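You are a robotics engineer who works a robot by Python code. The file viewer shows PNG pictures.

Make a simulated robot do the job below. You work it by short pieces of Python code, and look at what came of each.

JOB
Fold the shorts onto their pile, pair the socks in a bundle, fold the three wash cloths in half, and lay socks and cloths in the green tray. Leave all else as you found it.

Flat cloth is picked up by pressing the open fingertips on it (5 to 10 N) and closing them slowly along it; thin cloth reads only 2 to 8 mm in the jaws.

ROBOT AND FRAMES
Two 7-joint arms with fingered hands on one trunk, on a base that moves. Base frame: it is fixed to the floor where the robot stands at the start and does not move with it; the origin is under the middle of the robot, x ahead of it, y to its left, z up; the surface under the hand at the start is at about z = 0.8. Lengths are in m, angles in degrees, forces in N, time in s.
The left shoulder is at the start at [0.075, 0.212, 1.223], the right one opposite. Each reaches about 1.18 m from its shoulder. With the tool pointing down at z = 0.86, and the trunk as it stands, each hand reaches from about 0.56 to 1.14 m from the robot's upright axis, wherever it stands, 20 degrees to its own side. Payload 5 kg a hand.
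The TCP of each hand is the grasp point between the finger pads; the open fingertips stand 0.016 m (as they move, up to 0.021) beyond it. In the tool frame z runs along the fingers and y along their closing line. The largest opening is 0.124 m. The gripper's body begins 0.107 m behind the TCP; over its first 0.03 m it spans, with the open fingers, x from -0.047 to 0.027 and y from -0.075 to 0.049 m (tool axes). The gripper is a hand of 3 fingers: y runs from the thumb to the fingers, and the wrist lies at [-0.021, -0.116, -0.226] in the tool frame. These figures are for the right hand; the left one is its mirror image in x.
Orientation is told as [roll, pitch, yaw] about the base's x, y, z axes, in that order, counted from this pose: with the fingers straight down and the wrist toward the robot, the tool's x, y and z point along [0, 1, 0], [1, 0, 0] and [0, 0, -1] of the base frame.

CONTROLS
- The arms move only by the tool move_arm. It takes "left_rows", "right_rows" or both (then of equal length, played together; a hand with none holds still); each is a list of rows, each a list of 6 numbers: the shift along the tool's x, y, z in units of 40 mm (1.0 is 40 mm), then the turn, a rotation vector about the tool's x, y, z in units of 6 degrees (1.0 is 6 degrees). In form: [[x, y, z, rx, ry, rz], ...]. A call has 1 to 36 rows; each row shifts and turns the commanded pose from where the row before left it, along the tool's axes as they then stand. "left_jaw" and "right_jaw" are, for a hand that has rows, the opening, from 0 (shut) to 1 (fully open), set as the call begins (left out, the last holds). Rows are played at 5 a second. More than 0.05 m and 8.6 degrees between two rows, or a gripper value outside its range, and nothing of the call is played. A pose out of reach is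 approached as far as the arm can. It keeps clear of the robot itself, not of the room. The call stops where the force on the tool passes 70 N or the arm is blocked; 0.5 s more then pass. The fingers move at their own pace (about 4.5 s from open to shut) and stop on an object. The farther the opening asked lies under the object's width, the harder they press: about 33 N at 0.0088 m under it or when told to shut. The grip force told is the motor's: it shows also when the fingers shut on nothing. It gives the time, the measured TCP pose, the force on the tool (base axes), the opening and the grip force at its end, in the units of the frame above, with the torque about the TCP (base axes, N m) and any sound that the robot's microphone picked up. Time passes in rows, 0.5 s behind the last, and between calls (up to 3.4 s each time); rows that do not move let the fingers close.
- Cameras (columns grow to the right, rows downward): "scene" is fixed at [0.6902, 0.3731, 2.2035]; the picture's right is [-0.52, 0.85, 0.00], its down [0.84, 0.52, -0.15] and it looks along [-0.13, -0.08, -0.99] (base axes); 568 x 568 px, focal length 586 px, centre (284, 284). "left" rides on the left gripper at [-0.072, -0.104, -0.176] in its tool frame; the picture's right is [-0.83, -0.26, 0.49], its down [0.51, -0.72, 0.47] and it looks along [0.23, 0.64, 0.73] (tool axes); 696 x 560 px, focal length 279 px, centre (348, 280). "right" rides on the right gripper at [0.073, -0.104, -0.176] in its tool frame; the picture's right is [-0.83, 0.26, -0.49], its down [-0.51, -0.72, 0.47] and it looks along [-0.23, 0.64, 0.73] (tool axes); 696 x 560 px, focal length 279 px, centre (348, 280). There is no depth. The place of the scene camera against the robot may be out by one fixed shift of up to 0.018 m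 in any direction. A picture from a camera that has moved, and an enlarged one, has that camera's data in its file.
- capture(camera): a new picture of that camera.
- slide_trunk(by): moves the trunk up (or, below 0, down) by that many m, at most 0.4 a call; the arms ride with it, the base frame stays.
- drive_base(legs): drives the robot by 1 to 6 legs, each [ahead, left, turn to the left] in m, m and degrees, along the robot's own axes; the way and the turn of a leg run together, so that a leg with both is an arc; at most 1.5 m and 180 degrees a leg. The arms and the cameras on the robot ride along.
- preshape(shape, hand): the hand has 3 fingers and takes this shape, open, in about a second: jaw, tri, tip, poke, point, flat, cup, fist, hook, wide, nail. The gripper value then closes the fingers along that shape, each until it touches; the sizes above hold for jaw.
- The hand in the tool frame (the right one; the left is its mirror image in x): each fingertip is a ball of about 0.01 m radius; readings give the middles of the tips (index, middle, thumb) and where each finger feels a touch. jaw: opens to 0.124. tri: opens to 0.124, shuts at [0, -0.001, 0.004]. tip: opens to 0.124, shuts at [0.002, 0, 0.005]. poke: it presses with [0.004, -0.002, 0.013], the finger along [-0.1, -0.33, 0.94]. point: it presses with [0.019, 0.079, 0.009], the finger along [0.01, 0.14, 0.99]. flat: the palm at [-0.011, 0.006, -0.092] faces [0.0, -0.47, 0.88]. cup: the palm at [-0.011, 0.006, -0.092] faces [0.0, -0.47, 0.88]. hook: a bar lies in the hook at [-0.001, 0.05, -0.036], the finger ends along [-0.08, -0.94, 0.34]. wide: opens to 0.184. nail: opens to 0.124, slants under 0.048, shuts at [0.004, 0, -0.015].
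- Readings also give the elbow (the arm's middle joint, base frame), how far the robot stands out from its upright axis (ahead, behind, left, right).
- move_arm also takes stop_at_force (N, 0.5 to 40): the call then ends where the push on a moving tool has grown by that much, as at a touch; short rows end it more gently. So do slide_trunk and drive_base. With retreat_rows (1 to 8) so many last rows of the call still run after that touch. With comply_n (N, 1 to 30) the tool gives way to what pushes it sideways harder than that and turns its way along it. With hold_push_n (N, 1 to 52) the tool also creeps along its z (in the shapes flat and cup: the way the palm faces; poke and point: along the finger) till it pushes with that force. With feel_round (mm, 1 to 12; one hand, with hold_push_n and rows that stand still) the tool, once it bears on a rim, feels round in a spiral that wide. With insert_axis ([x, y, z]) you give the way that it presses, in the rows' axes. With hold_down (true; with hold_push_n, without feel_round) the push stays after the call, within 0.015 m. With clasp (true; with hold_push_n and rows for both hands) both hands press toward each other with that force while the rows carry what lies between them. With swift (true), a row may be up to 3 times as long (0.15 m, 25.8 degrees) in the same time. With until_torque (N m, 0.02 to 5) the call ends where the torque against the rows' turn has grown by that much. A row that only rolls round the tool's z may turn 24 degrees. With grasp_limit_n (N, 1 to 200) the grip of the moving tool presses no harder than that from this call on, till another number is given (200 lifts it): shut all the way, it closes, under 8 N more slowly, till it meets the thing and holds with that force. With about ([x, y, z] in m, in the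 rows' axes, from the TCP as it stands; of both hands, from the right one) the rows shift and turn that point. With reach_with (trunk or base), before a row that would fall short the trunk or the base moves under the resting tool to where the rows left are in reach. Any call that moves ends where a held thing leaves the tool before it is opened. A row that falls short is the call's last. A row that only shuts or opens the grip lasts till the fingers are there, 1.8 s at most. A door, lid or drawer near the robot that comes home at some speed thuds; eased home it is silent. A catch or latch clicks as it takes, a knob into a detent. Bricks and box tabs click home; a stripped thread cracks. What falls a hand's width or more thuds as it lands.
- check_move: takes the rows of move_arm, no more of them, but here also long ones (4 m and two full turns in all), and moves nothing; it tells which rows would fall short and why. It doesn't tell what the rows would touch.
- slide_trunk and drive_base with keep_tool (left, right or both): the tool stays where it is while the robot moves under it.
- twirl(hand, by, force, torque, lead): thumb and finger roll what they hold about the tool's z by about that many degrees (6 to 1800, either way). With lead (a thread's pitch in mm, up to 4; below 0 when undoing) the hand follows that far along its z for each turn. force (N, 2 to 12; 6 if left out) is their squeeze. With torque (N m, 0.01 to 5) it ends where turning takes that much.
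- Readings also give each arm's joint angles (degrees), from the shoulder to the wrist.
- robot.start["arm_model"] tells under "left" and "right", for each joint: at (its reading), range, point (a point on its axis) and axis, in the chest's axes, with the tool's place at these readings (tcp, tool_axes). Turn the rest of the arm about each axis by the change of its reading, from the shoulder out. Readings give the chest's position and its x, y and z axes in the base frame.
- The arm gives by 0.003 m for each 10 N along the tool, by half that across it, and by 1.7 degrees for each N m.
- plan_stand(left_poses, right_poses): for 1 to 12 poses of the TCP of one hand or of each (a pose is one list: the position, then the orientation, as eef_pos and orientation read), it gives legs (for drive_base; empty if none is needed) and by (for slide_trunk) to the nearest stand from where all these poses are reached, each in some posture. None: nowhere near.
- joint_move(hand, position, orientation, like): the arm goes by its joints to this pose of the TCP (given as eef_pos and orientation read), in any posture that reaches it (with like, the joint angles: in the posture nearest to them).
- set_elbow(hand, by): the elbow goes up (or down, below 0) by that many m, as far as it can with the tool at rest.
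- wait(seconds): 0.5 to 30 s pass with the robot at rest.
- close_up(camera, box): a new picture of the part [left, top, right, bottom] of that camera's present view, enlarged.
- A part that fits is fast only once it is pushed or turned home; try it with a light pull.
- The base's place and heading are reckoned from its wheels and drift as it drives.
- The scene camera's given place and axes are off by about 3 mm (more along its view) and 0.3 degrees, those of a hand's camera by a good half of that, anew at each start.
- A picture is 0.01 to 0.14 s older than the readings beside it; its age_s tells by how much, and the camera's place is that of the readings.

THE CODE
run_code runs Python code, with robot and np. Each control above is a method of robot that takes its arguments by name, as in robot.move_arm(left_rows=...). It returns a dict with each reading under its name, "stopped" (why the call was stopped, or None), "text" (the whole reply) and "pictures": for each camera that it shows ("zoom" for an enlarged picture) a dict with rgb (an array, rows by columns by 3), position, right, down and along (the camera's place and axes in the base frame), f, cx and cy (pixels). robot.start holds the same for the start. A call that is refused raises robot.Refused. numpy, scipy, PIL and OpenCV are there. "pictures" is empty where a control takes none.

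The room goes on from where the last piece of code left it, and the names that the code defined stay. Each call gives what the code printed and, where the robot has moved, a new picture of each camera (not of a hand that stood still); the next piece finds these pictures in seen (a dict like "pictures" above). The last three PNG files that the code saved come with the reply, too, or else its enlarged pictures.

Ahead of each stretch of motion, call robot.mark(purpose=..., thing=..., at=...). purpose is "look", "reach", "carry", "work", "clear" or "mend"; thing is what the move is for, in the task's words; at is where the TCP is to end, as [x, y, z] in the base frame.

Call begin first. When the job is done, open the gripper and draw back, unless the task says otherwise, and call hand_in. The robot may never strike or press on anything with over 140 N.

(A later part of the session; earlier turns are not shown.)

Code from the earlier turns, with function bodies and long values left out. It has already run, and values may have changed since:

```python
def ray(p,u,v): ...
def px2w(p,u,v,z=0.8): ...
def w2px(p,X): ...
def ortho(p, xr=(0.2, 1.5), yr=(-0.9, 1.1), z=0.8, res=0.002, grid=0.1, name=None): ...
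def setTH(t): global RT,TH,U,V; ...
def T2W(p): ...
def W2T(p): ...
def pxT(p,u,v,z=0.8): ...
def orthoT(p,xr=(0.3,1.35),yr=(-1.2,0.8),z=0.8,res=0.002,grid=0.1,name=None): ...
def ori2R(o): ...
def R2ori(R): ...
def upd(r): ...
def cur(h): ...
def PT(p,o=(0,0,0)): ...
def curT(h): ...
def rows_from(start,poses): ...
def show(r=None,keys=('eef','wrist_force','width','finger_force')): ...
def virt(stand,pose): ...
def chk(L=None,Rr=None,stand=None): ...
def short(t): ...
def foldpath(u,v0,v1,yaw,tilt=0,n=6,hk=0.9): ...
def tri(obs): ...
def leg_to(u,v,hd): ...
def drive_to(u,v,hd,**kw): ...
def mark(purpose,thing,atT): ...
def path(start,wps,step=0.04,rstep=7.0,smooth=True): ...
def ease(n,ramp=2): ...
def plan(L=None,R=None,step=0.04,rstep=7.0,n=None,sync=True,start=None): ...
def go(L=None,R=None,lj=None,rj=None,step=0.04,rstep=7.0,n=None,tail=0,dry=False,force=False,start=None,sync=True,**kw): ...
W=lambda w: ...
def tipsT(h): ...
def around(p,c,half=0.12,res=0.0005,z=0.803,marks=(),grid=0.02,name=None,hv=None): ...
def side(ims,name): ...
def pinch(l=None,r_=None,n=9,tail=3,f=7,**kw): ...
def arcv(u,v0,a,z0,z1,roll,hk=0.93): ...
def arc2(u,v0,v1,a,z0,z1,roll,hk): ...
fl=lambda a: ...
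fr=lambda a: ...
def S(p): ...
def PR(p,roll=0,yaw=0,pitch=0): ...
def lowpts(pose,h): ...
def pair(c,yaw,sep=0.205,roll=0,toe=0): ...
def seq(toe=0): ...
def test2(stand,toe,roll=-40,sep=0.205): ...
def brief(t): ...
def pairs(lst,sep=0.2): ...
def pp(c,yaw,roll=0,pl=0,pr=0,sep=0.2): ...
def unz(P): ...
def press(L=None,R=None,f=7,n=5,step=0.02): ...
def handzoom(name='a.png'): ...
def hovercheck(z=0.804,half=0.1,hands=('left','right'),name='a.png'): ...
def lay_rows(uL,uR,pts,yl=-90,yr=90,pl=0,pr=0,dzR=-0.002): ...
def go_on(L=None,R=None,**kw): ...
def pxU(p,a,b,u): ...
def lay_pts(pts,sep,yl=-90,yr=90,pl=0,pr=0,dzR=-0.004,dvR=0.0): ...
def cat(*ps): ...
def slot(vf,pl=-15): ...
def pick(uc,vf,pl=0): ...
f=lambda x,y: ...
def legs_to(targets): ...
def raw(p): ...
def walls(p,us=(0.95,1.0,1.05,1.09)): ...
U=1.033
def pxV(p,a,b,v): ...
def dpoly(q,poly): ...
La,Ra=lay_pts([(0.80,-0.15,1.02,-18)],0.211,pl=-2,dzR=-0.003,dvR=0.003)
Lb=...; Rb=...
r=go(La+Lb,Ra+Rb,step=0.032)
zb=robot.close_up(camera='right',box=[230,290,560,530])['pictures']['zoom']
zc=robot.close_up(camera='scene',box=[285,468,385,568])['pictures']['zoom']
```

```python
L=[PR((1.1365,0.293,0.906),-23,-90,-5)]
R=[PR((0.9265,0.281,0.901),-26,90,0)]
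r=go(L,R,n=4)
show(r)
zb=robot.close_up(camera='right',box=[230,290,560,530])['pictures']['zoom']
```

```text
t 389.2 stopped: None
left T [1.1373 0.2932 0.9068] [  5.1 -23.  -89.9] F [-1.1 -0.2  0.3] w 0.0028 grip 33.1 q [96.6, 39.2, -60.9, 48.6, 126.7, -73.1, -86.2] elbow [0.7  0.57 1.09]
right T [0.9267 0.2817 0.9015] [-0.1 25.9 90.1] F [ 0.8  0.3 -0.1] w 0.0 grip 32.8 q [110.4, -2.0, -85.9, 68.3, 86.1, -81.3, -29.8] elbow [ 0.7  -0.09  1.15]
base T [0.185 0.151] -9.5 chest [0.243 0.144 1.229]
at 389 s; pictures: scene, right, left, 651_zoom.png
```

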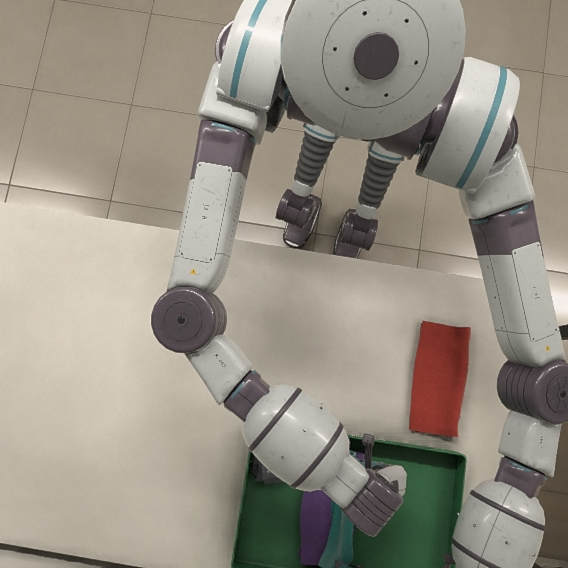

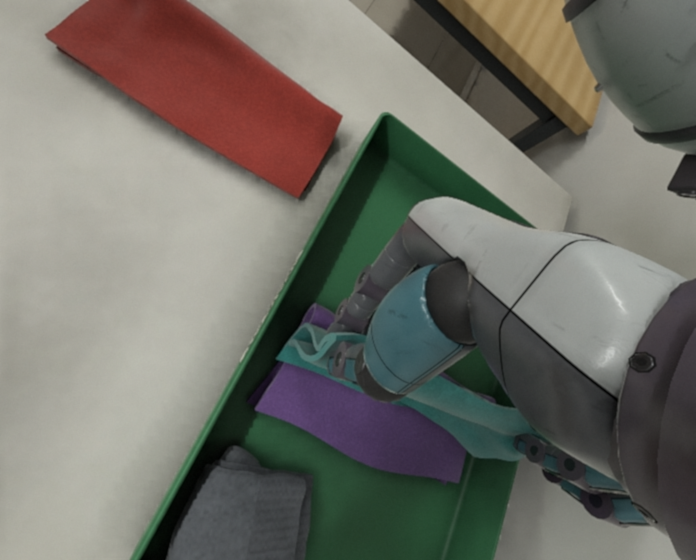

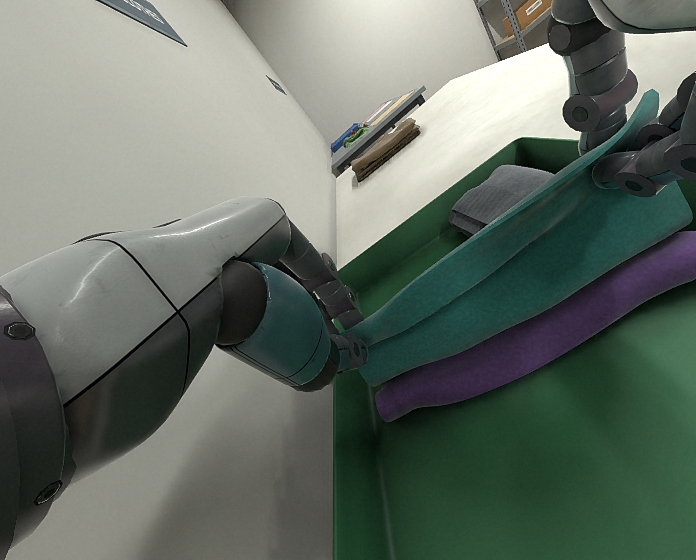

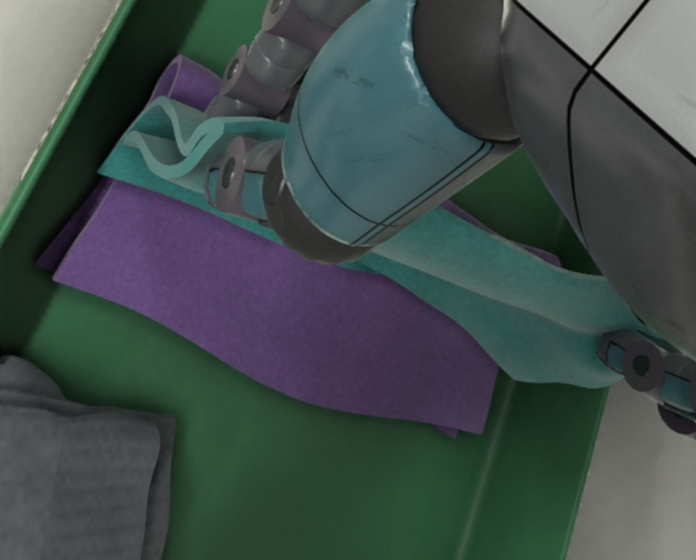

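```python
for nm,px,zs in [('low near',(98,173),(0.815,)),('low mid',(200,207),(0.815,)),('low mid2',(345,266),(0.815,)),('up near',(125,137),(0.82,0.83)),('up mid',(350,262),(0.82,)),('up mid',(440,308),(0.82,)),('up far',(514,379),(0.818,0.83))]:
    print(nm,[pxT(zb,*px,z).round(3) for z in zs])
zc=robot.close_up(camera='scene',box=[285,468,385,568])['pictures']['zoom']
zd=robot.close_up(camera='right',box=[262,300,382,400])['pictures']['zoom']
```

```text
low near [array([0.899, 0.238, 0.815])]
low mid [array([0.951, 0.245, 0.815])]
low mid2 [array([1.038, 0.251, 0.815])]
up near [array([0.901, 0.258, 0.82 ]), array([0.9  , 0.258, 0.83 ])]
up mid [array([1.037, 0.254, 0.82 ])]
up mid [array([1.099, 0.255, 0.82 ])]
up far [array([1.164, 0.239, 0.818]), array([1.151, 0.24 , 0.83 ])]
at 390 s; pictures: 653_zoom.png, 654_zoom.png
```

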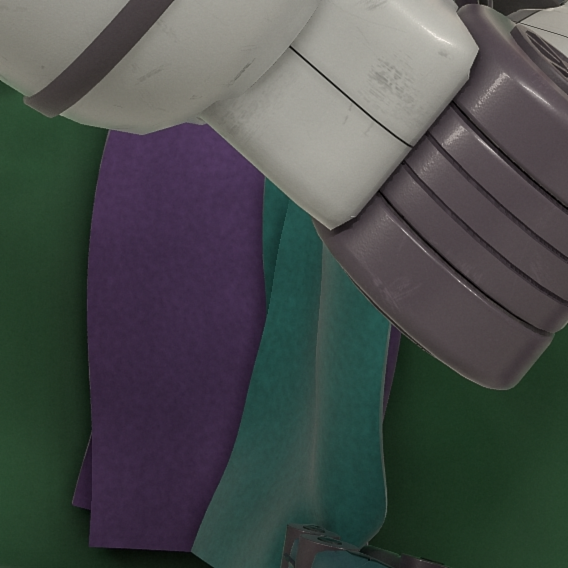

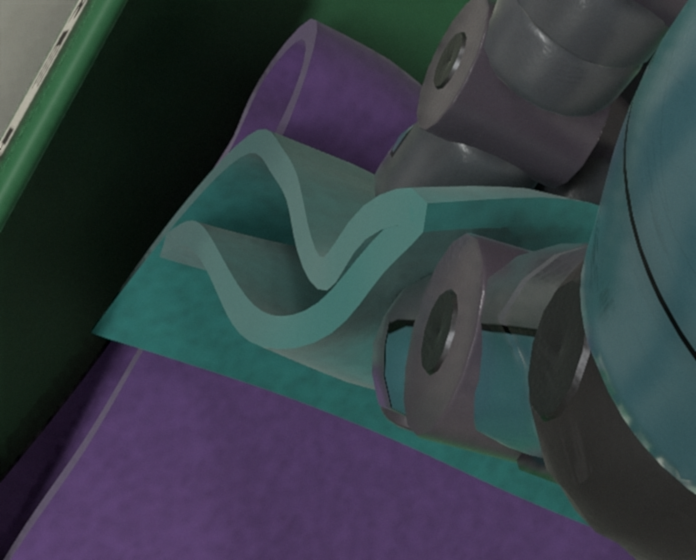

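```python
mark('mend','teal wash cloth',(0.9265,0.281,0.927))
r=go([PR((1.1365,0.293,0.912),-23,-90,-5)],[PR((0.9265,0.281,0.927),-26,90,0)],n=3)
show(r)
zb=robot.close_up(camera='right',box=[230,290,560,530])['pictures']['zoom']
zd=robot.close_up(camera='right',box=[252,300,382,410])['pictures']['zoom']
```

```text
t 391.5 stopped: None
left T [1.1359 0.2932 0.9116] [  5.1 -23.  -89.9] F [-1.7 -0.3  0.4] w 0.0028 grip 32.5 q [96.7, 39.6, -60.8, 49.3, 126.6, -73.1, -85.7] elbow [0.7  0.57 1.09]
right T [0.9269 0.2804 0.9263] [ 0.  25.8 90.1] F [ 1.3  0.5 -1. ] w 0.0 grip 33.4 q [111.6, -1.8, -84.5, 68.8, 86.8, -83.0, -29.5] elbow [ 0.7  -0.09  1.16]
base T [0.184 0.151] -9.5 chest [0.243 0.144 1.229]
at 392 s; pictures: scene, right, left, 657_zoom.png, 658_zoom.png
```

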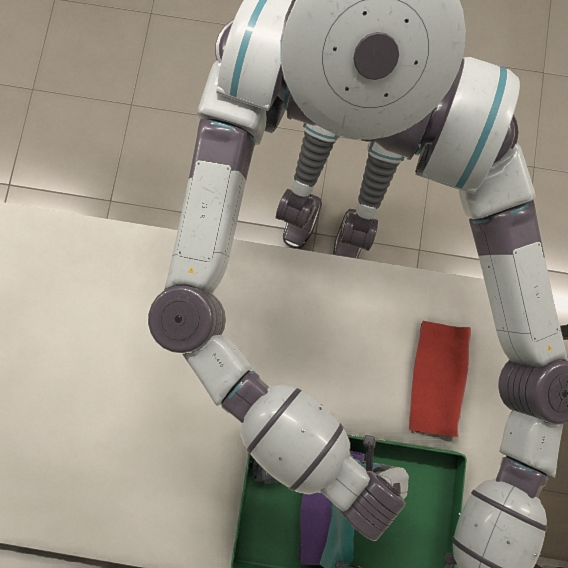

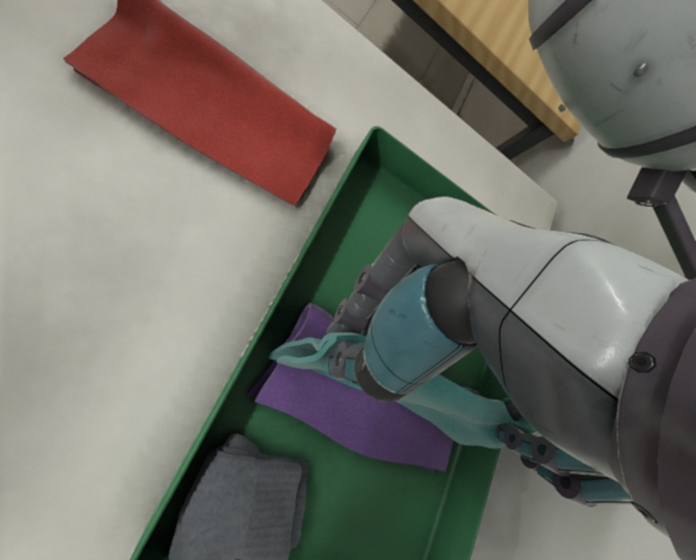

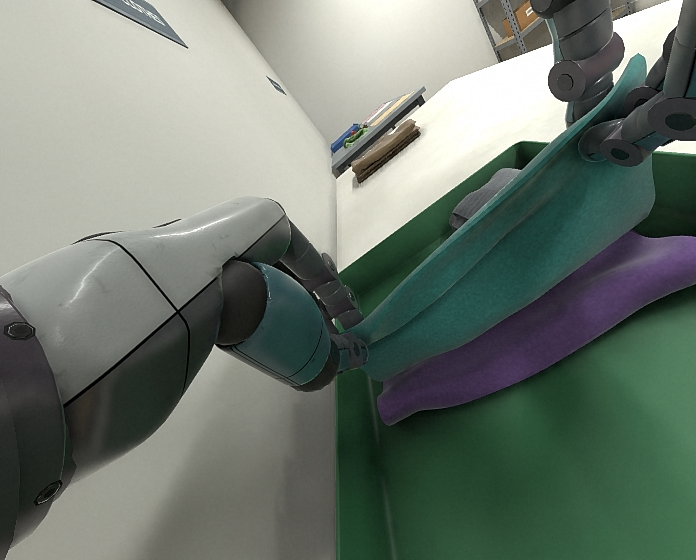

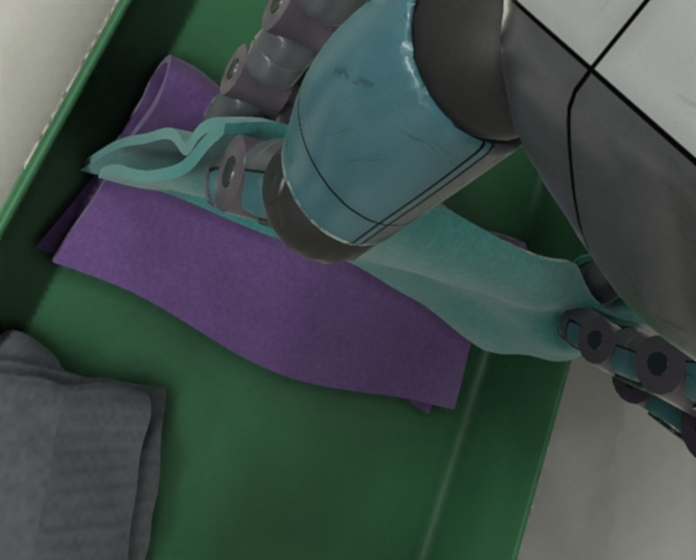

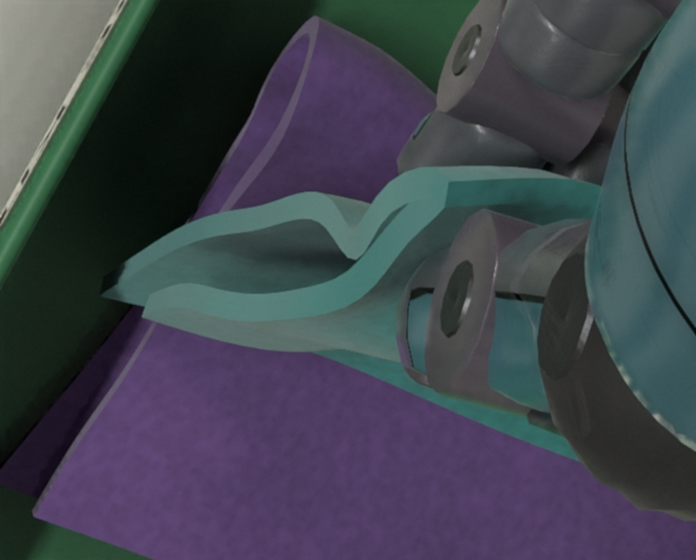

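```python
mark('carry','teal wash cloth',(1.1365,0.342,0.835))
L=[PR((1.1365,v,z),ro,-90,-5) for v,z,ro in [(0.299,0.903,-23),(0.313,0.888,-22),(0.331,0.863,-19),(0.342,0.835,-14)]]
R=[PR((0.9265,v,z),ro,90,0) for v,z,ro in [(0.285,0.905,-26),(0.303,0.888,-24),(0.323,0.862,-20),(0.336,0.833,-14)]]
r=go(L,R,step=0.016)
show(r)
zb=robot.close_up(camera='right',box=[200,290,580,560])['pictures']['zoom']
```

```text
t 393.9 stopped: None
left T [1.1366 0.342  0.8351] [  5. -14. -90.] F [-0.7  0.3  0.9] w 0.0024 grip 32.8 q [95.1, 38.4, -62.9, 43.5, 120.1, -74.3, -90.1] elbow [0.7  0.56 1.08]
right T [0.9265 0.3363 0.8335] [ 0.2 14.3 89.8] F [ 0.6  0.7 -0.1] w 0.0 grip 33.3 q [102.3, -3.4, -83.4, 65.1, 84.6, -70.8, -33.6] elbow [ 0.69 -0.08  1.09]
base T [0.184 0.151] -9.5 chest [0.242 0.144 1.231]
at 394 s; pictures: scene, right, left, 662_zoom.png
```

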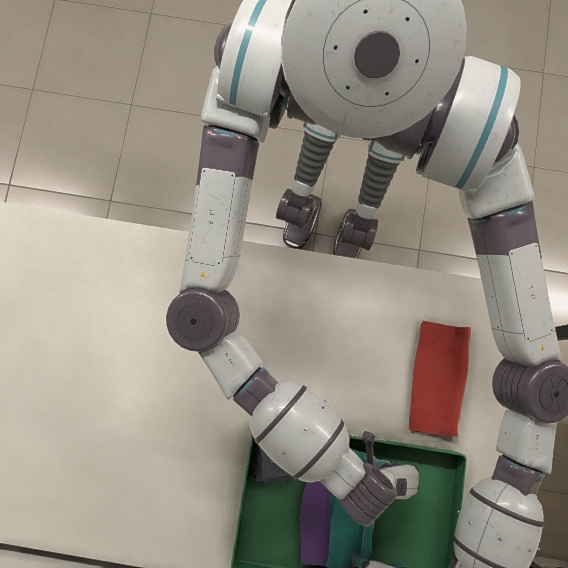

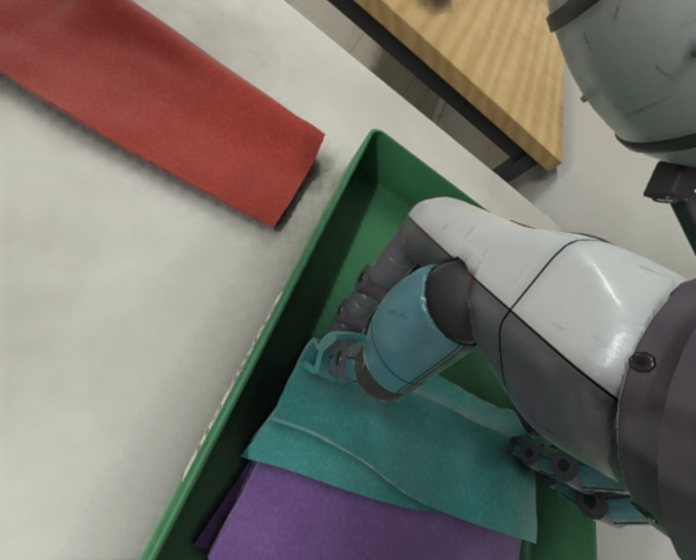

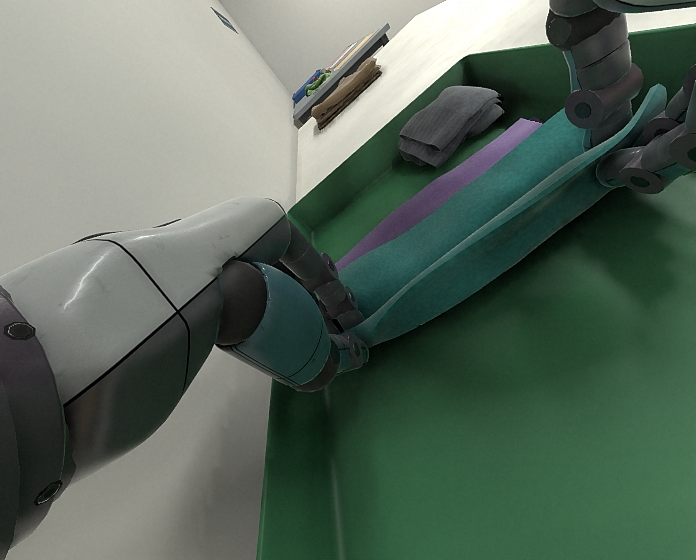

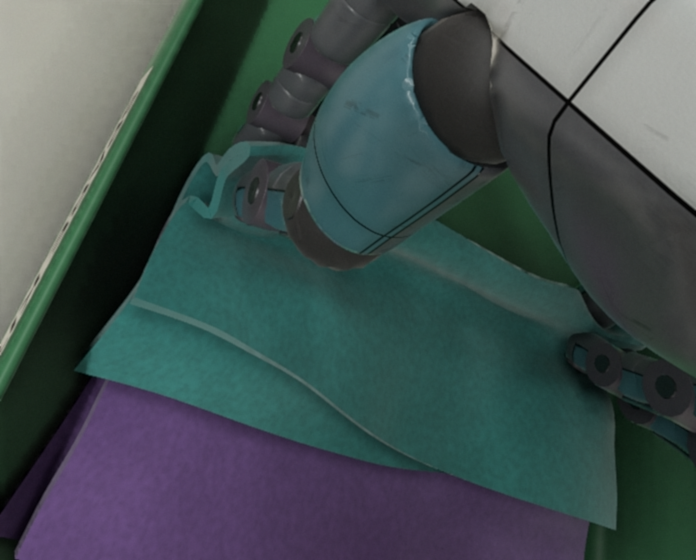

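```python
for nm,px,zs in [('low near',(76,370),(0.815,)),('low mid',(240,420),(0.815,)),('cross',(435,469),(0.818,)),('up near',(132,300),(0.82,0.826)),('up mid',(230,340),(0.823,)),('up mid',(320,395),(0.823,)),('up far',(615,529),(0.818,0.825))]:
    print(nm,[pxT(zb,*px,z).round(3) for z in zs])
zd=robot.close_up(camera='right',box=[235,310,400,470])['pictures']['zoom']
za=robot.close_up(camera='left',box=[500,60,696,240])['pictures']['zoom']
```

```text
low near [array([0.896, 0.241, 0.815])]
low mid [array([0.961, 0.245, 0.815])]
cross [array([1.054, 0.255, 0.818])]
up near [array([0.902, 0.267, 0.82 ]), array([0.901, 0.268, 0.826])]
up mid [array([0.942, 0.268, 0.823])]
up mid [array([0.986, 0.264, 0.823])]
up far [array([1.166, 0.26 , 0.818]), array([1.156, 0.261, 0.825])]
at 394 s; pictures: 664_zoom.png, 665_zoom.png
```

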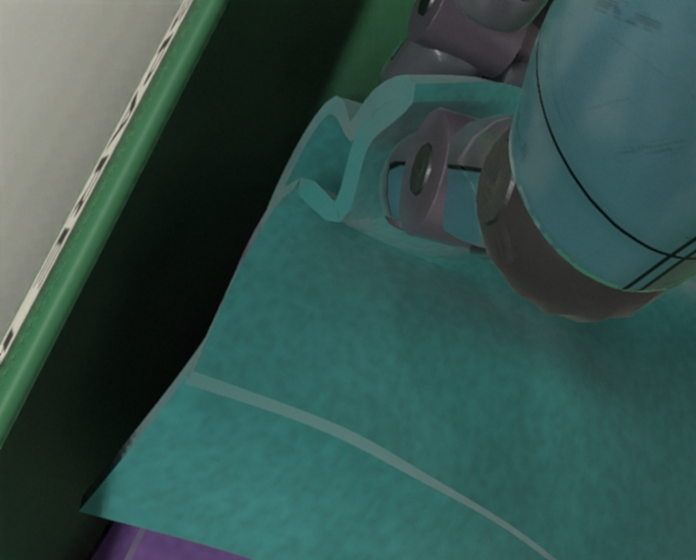

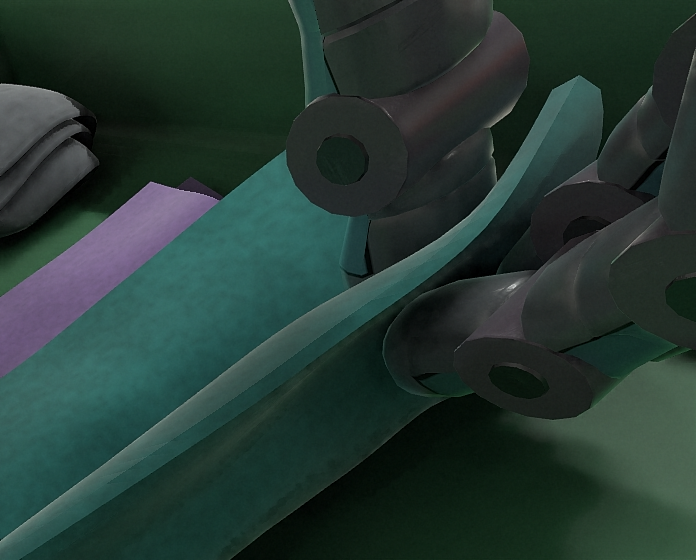

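```python
mark('mend','teal wash cloth',(0.9265,0.279,0.889))
L=[PR((1.1365,v,z),ro,-90,-5) for v,z,ro in [(0.334,0.865,-18),(0.315,0.893,-22),(0.298,0.906,-23),(0.296,0.904,-23),(0.298,0.892,-23)]]
R=[PR((0.9265,v,z),ro,90,0) for v,z,ro in [(0.328,0.872,-19),(0.305,0.908,-24),(0.284,0.922,-26),(0.279,0.914,-26),(0.279,0.889,-26)]]
r=go(L,R,step=0.018)
show(r)
zb=robot.close_up(camera='right',box=[230,290,560,530])['pictures']['zoom']
zd=robot.close_up(camera='right',box=[252,300,382,410])['pictures']['zoom']
```

```text
t 396.6 stopped: None
left T [1.1368 0.2984 0.8923] [  4.8 -22.8 -89.9] F [-1.3  0.1  0.3] w 0.0014 grip 33.2 q [95.3, 38.5, -59.3, 47.0, 125.4, -74.0, -87.3] elbow [0.7  0.56 1.08]
right T [0.9269 0.2789 0.8889] [ 0.  25.8 90.1] F [ 0.9  0.5 -0.6] w 0.0 grip 33.0 q [109.5, -1.8, -86.2, 68.2, 85.6, -80.6, -30.2] elbow [ 0.7  -0.09  1.15]
base T [0.184 0.151] -9.5 chest [0.242 0.144 1.23 ]
at 397 s; pictures: scene, right, left, 668_zoom.png, 669_zoom.png
```

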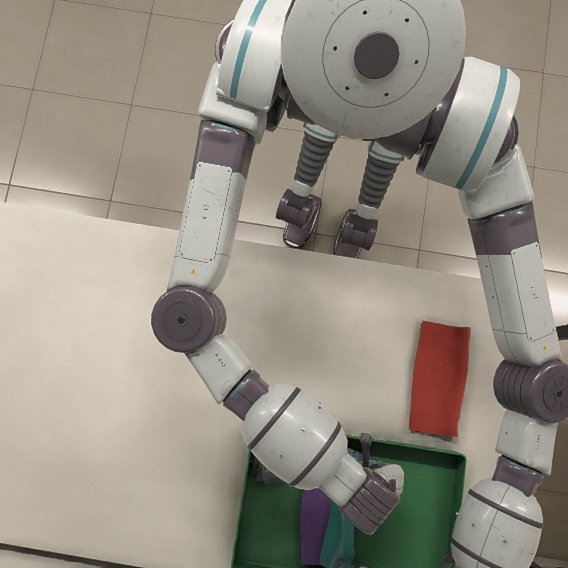

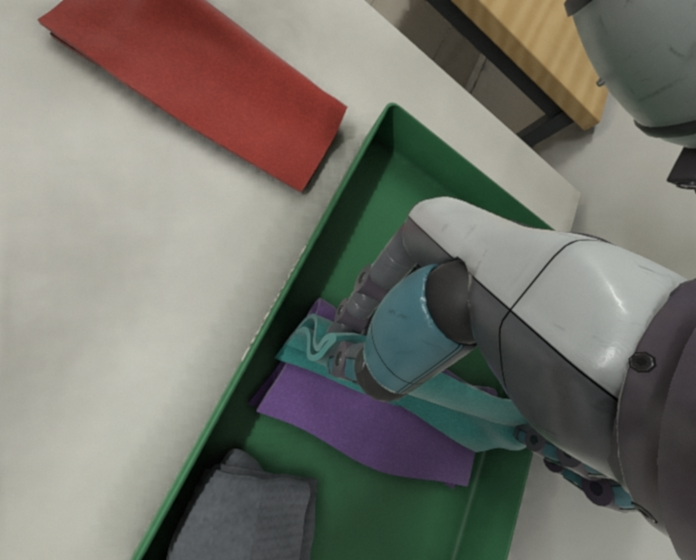

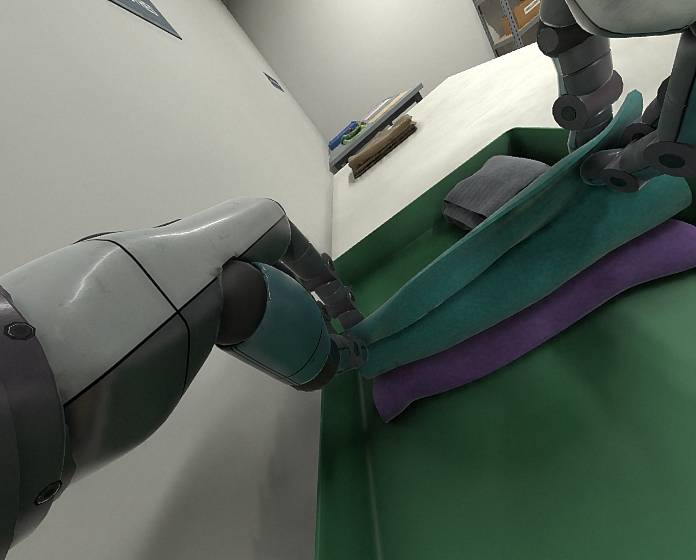

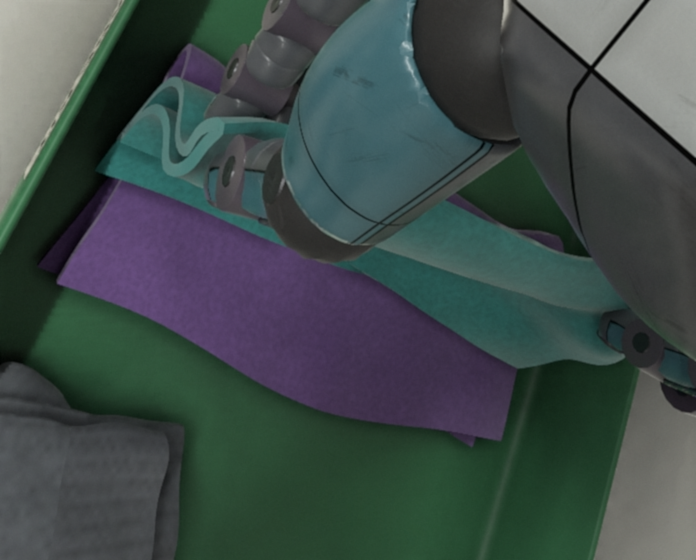

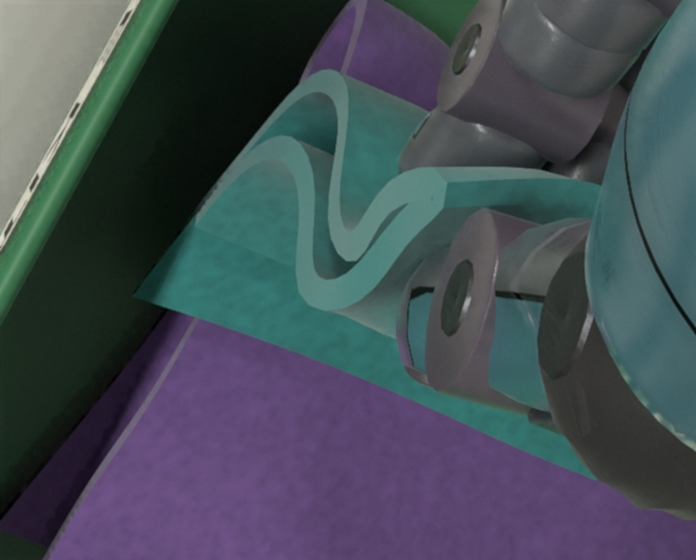

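```python
print('low',pxT(zd,134,296,0.815),'up',pxT(zd,197,224,0.82),pxT(zd,197,224,0.826))
for nm,px,z in [('up bend',(290,140),0.84),('up outer',(325,305),0.87),('low bend',(330,72),0.83)]: print(nm,pxT(zd,*px,z))
for nm,px in [('cross',(355,266)),('mid',(430,312)),('far',(518,367))]: print(nm,pxT(zb,*px,0.818))
```

```text
low [0.89552354 0.23668643 0.815     ] up [0.8984373  0.25327119 0.82      ] [0.89746611 0.25346358 0.826     ]
up bend [0.9023686  0.27369762 0.84      ]
up outer [0.91390874 0.25297989 0.87      ]
low bend [0.90472491 0.28847048 0.83      ]
cross [1.03311063 0.25169903 0.818     ]
mid [1.08426283 0.2485473  0.818     ]
far [1.14957111 0.24406473 0.818     ]
at 397 s; pictures: none, as the robot has not moved
```

```python
mark('carry','teal wash cloth',(1.1365,0.33,0.836))
L=[PR((1.1365,v,z),ro,-90,-5) for v,z,ro in [(0.311,0.876,-21),(0.323,0.856,-18),(0.33,0.836,-14)]]
R=[PR((0.9265,v,z),ro,90,0) for v,z,ro in [(0.297,0.876,-23),(0.313,0.856,-19),(0.322,0.836,-14)]]
r=go(L,R,step=0.016)
show(r)
zb=robot.close_up(camera='right',box=[200,290,580,560])['pictures']['zoom']
```

```text
t 398.5 stopped: None
left T [1.1371 0.3299 0.8362] [  5.  -14.  -90.2] F [-1.2 -0.3  1. ] w 0.0002 grip 32.4 q [95.5, 38.1, -63.9, 44.1, 120.5, -73.5, -89.4] elbow [0.7  0.56 1.08]
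right T [0.9266 0.322  0.8365] [ 0.  14.  89.9] F [1.1 0.2 0.7] w 0.0 grip 33.0 q [102.4, -1.5, -83.1, 67.1, 84.8, -70.8, -33.6] elbow [ 0.69 -0.09  1.09]
base T [0.185 0.151] -9.5 chest [0.242 0.144 1.23 ]
at 398 s; pictures: scene, right, left, 673_zoom.png
```

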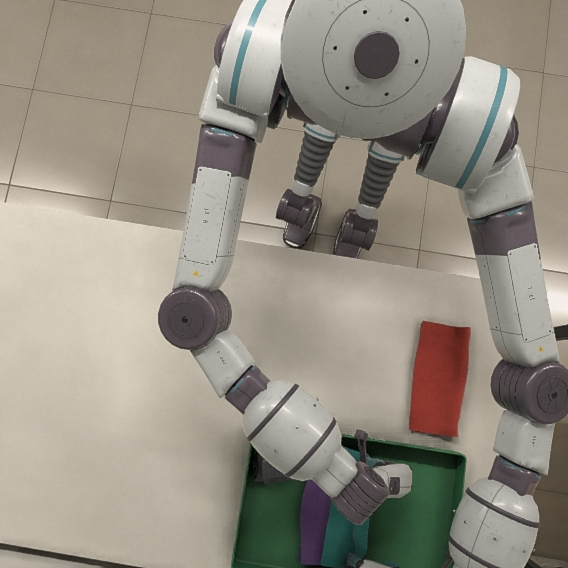

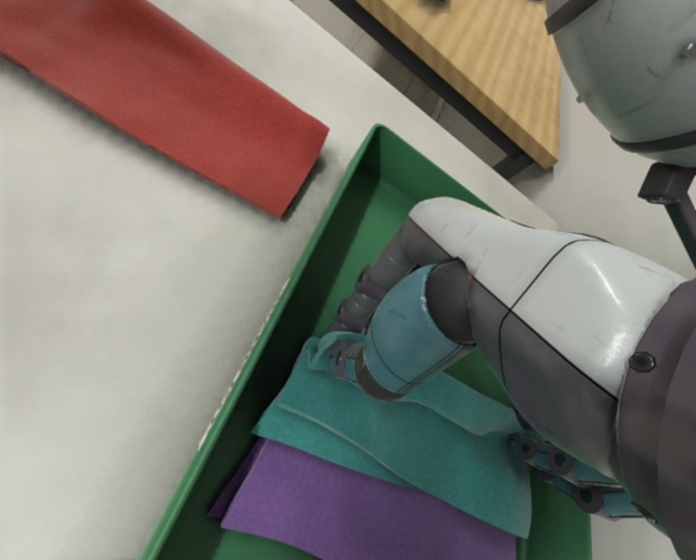

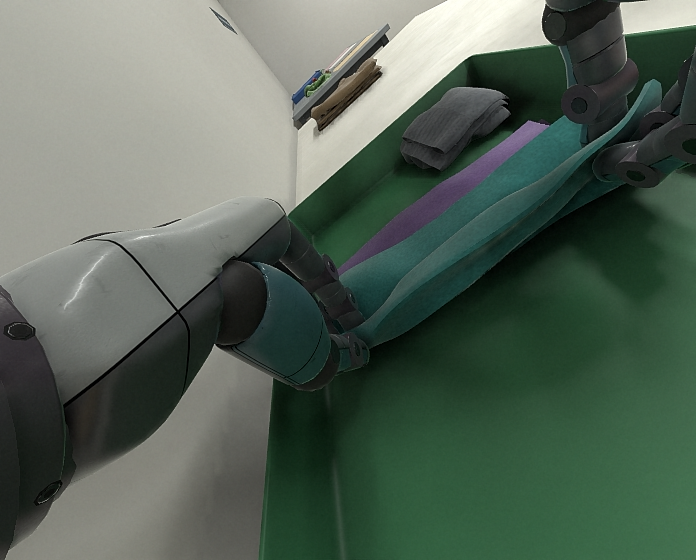

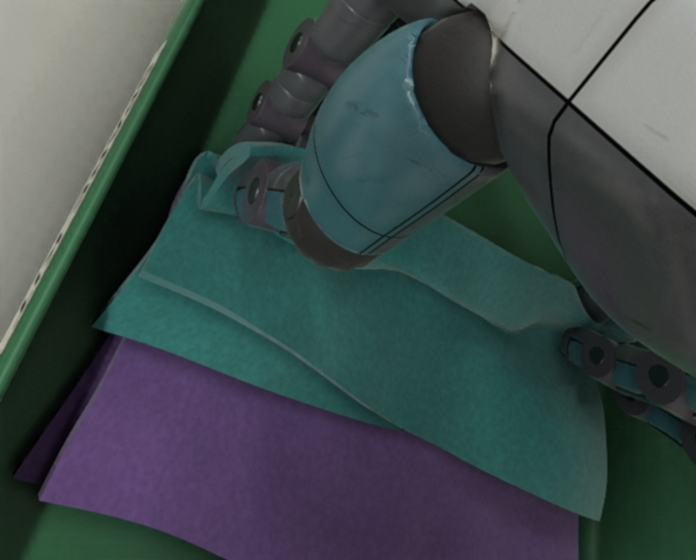

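```python
mark('clear','teal wash cloth',(1.12,0.36,0.935))
def LR(pts,dv=-0.008,pl=-5,uL=1.1365,uR=0.9265):
    return [PR((uL+du,v,z),ro,-90,pl) for du,v,z,ro in pts],[PR((uR+du,v+dv,z),ro,90,0) for du,v,z,ro in pts]
L,R=LR([(0,0.349,0.838,-13)])
r=go_on(L,R,lj=W(0.046),rj=W(0.046),n=7,tail=2)
show(r)
L,R=LR([(0,0.364,0.853,-11),(0,0.371,0.885,-8),(-0.008,0.372,0.935,-5)],pl=-4)
r=go_on(L,R,step=0.025)
show(r)
zb=robot.close_up(camera='right',box=[150,290,530,560])['pictures']['zoom']
```

```text
t 400.4 stopped: None
left T [1.1362 0.3482 0.8376] [  5.3 -13.  -90.3] F [ 0.1 -0.3  0.1] w 0.0478 grip 0.0 q [95.8, 39.1, -63.8, 44.3, 119.8, -74.2, -89.9] elbow [0.7  0.56 1.08]
right T [0.9255 0.3404 0.8369] [-0.2 12.9 89.9] F [-0.  -0.1  0. ] w 0.0468 grip 0.1 q [104.7, -2.8, -86.7, 66.0, 88.4, -67.3, -33.4] elbow [ 0.69 -0.08  1.11]
base T [0.185 0.151] -9.5 chest [0.243 0.144 1.23 ]
>> left_mean force: [0.11, -0.23, 0.1]
>> right_mean force: [-0.03, 0.02, 0.08]
t 402.3 stopped: None
left T [1.1288 0.3725 0.9345] [  3.8  -5.2 -89.6] F [ 0.2 -0.1  0.4] w 0.0476 grip 0.1 q [104.0, 43.5, -68.1, 52.2, 114.7, -78.3, -78.5] elbow [0.7  0.59 1.14]
right T [0.9188 0.3649 0.9357] [ 0.1  5.2 90. ] F [ 0.1 -0.1  0.1] w 0.0468 grip 0.0 q [110.1, -0.9, -83.7, 70.7, 95.9, -65.4, -31.5] elbow [ 0.7  -0.1   1.15]
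base T [0.184 0.151] -9.5 chest [0.243 0.144 1.229]
at 402 s; pictures: scene, right, left, 679_zoom.png
```

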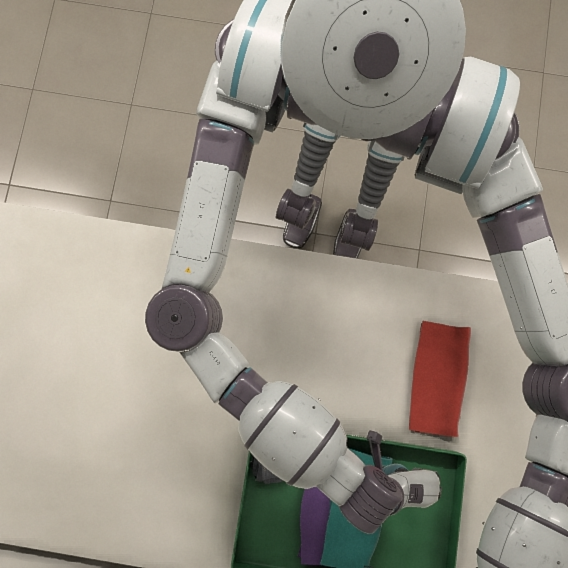

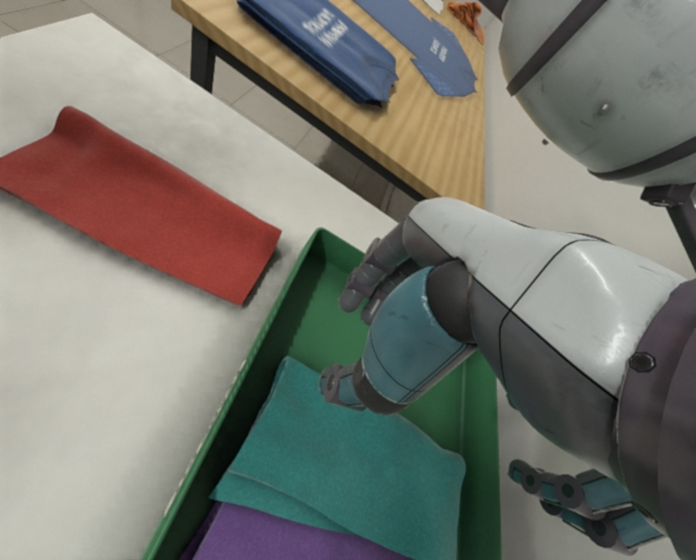

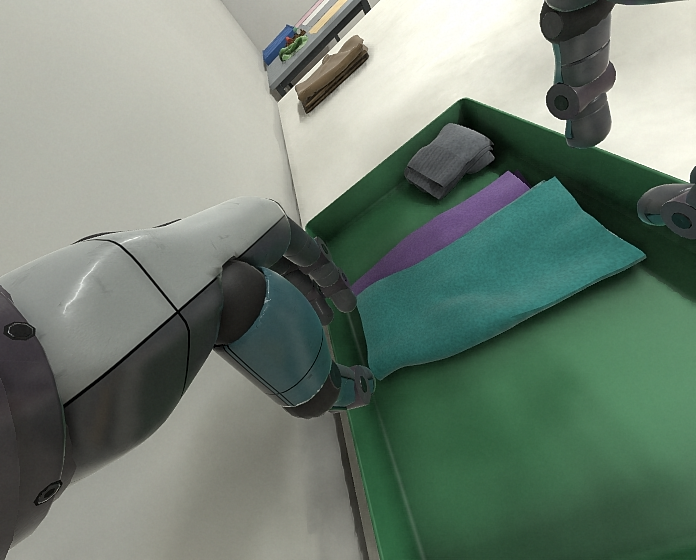

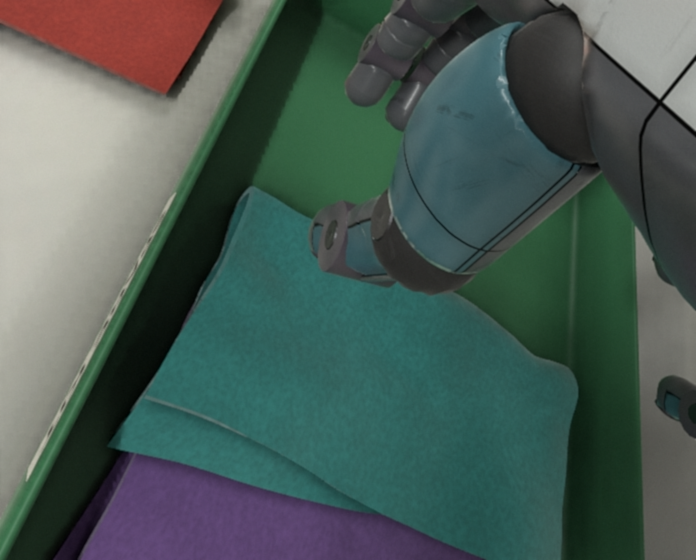

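```python
L,R=lay_pts([(0.93,0.42,0.945,-4),(0.745,0.478,0.925,-4),(0.712,0.484,0.895,-4),(0.711,0.485,0.866,-4)],0.212,dzR=0)
Lf,Rf=lay_pts([(0.711,0.485,0.818,-4),(0.711,0.505,0.818,-4),(0.711,0.48,0.93,-10),(0.76,0.45,1.0,-15),(0.98,0.33,1.01,-20),(U,0.32,0.96,-20),(U,0.34,0.9,-20),(U,0.425,0.831,-8),(U,0.44,0.835,0),(U,0.43,0.94,0)],0.212,dzR=0)
print(short(chk(L+Lf,R+Rf)))
mark('reach','red wash cloth',(0.817,0.485,0.82))
r=go(L,R,step=0.04)
show(r)
hovercheck()
```

```text
every row is in reach
t 405.2 stopped: None
left T [0.8171 0.4863 0.8663] [  0.1  -3.8 -90. ] F [ 0.  -0.2  0.2] w 0.0476 grip 0.1 q [87.0, 83.6, -72.4, 104.3, 123.4, -60.9, -74.8] elbow [0.45 0.8  1.18]
right T [0.6058 0.4851 0.8663] [ 0.1  4.  89.8] F [-0.3  0.4  0.7] w 0.0468 grip 0.1 q [100.8, -6.2, -92.0, 105.1, 65.7, -62.2, 13.4] elbow [ 0.68 -0.05  1.08]
base T [0.185 0.151] -9.5 chest [0.242 0.144 1.23 ]
at 405 s; pictures: scene, right, left, a.png
```

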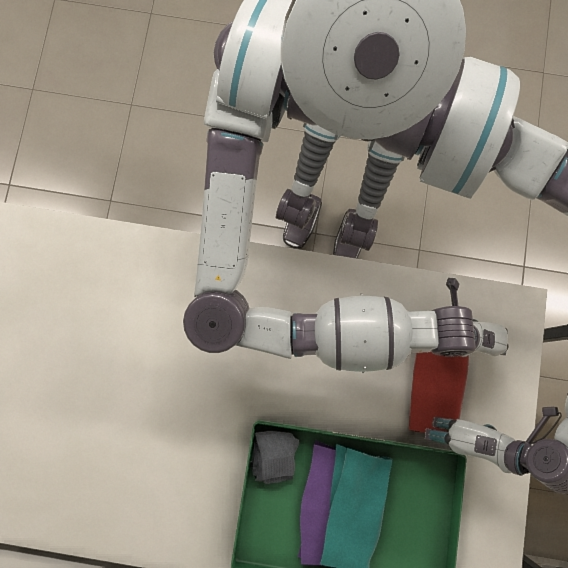

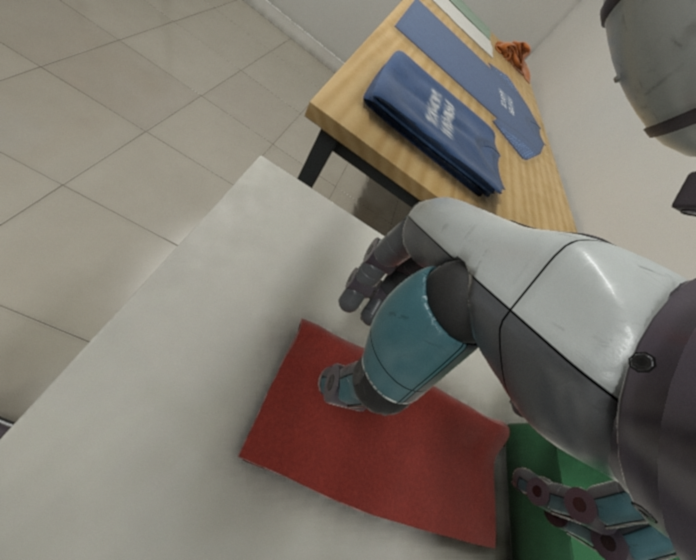

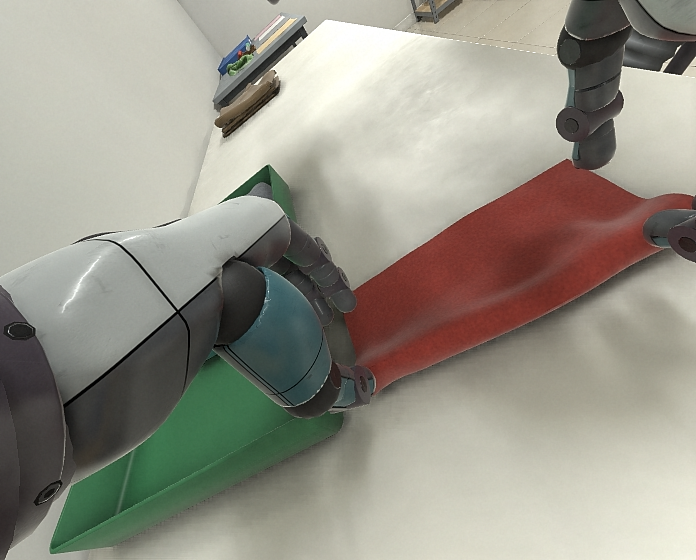

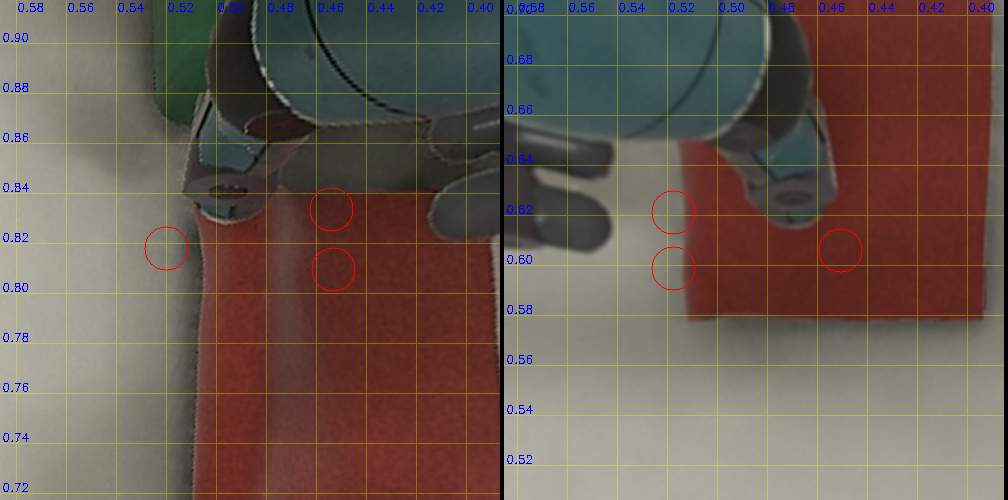

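```python
mark('reach','red wash cloth',(0.813,0.486,0.82))
r=press([PR((0.8135,0.486,0.845),-4,-90),PR((0.813,0.486,0.825),-4,-90)],[PR((0.6035,0.488,0.843),-4,90),PR((0.603,0.489,0.822),-4,90)],n=5)
show(r)
r=pinch(-0.02,0.02,n=8,tail=3)
show(r)
zd=robot.close_up(camera='right',box=[235,300,400,470])['pictures']['zoom']
za=robot.close_up(camera='left',box=[500,60,696,260])['pictures']['zoom']
```

```text
t 408.0 stopped: None
left T [0.8136 0.4848 0.819 ] [  0.2  -4.3 -90. ] F [-0.3  1.4  7.8] w 0.0466 grip 0.0 q [83.3, 82.2, -73.8, 102.7, 123.8, -57.0, -78.7] elbow [0.46 0.8  1.17]
right T [0.6019 0.4891 0.8167] [ 0.1  3.8 90.3] F [-0.1  0.3  7.4] w 0.0456 grip 0.0 q [94.4, -6.1, -93.0, 102.9, 61.0, -62.2, 10.1] elbow [ 0.66 -0.05  1.02]
base T [0.184 0.151] -9.5 chest [0.241 0.144 1.23 ]
>> left_mean force: [-0.18, 0.52, 3.37]
>> left_touch: [-, -, [-0.0047, -0.0392, 0.0157]]
>> right_mean force: [0.04, 0.4, 4.25]
>> right_touch: [[0.0134, 0.0337, 0.0164], -, -]
t 410.7 stopped: None
left T [0.8121 0.5039 0.819 ] [  0.1  -4.4 -90.1] F [-2.5 -0.3  6.7] w 0.006 grip 32.6 q [82.6, 83.2, -73.4, 101.3, 125.5, -58.2, -81.4] elbow [0.45 0.8  1.18]
right T [0.6027 0.5075 0.8156] [ 0.   4.2 90.3] F [ 1.5 -1.3  5.7] w 0.0008 grip 33.5 q [94.2, -8.5, -93.0, 100.3, 61.0, -62.6, 9.9] elbow [ 0.66 -0.03  1.02]
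base T [0.184 0.151] -9.5 chest [0.241 0.143 1.23 ]
>> left_mean force: [-0.36, -1.37, 7.01]
>> right_mean force: [1.51, -1.27, 6.64]
at 411 s; pictures: scene, right, left, 691_zoom.png, 692_zoom.png
```

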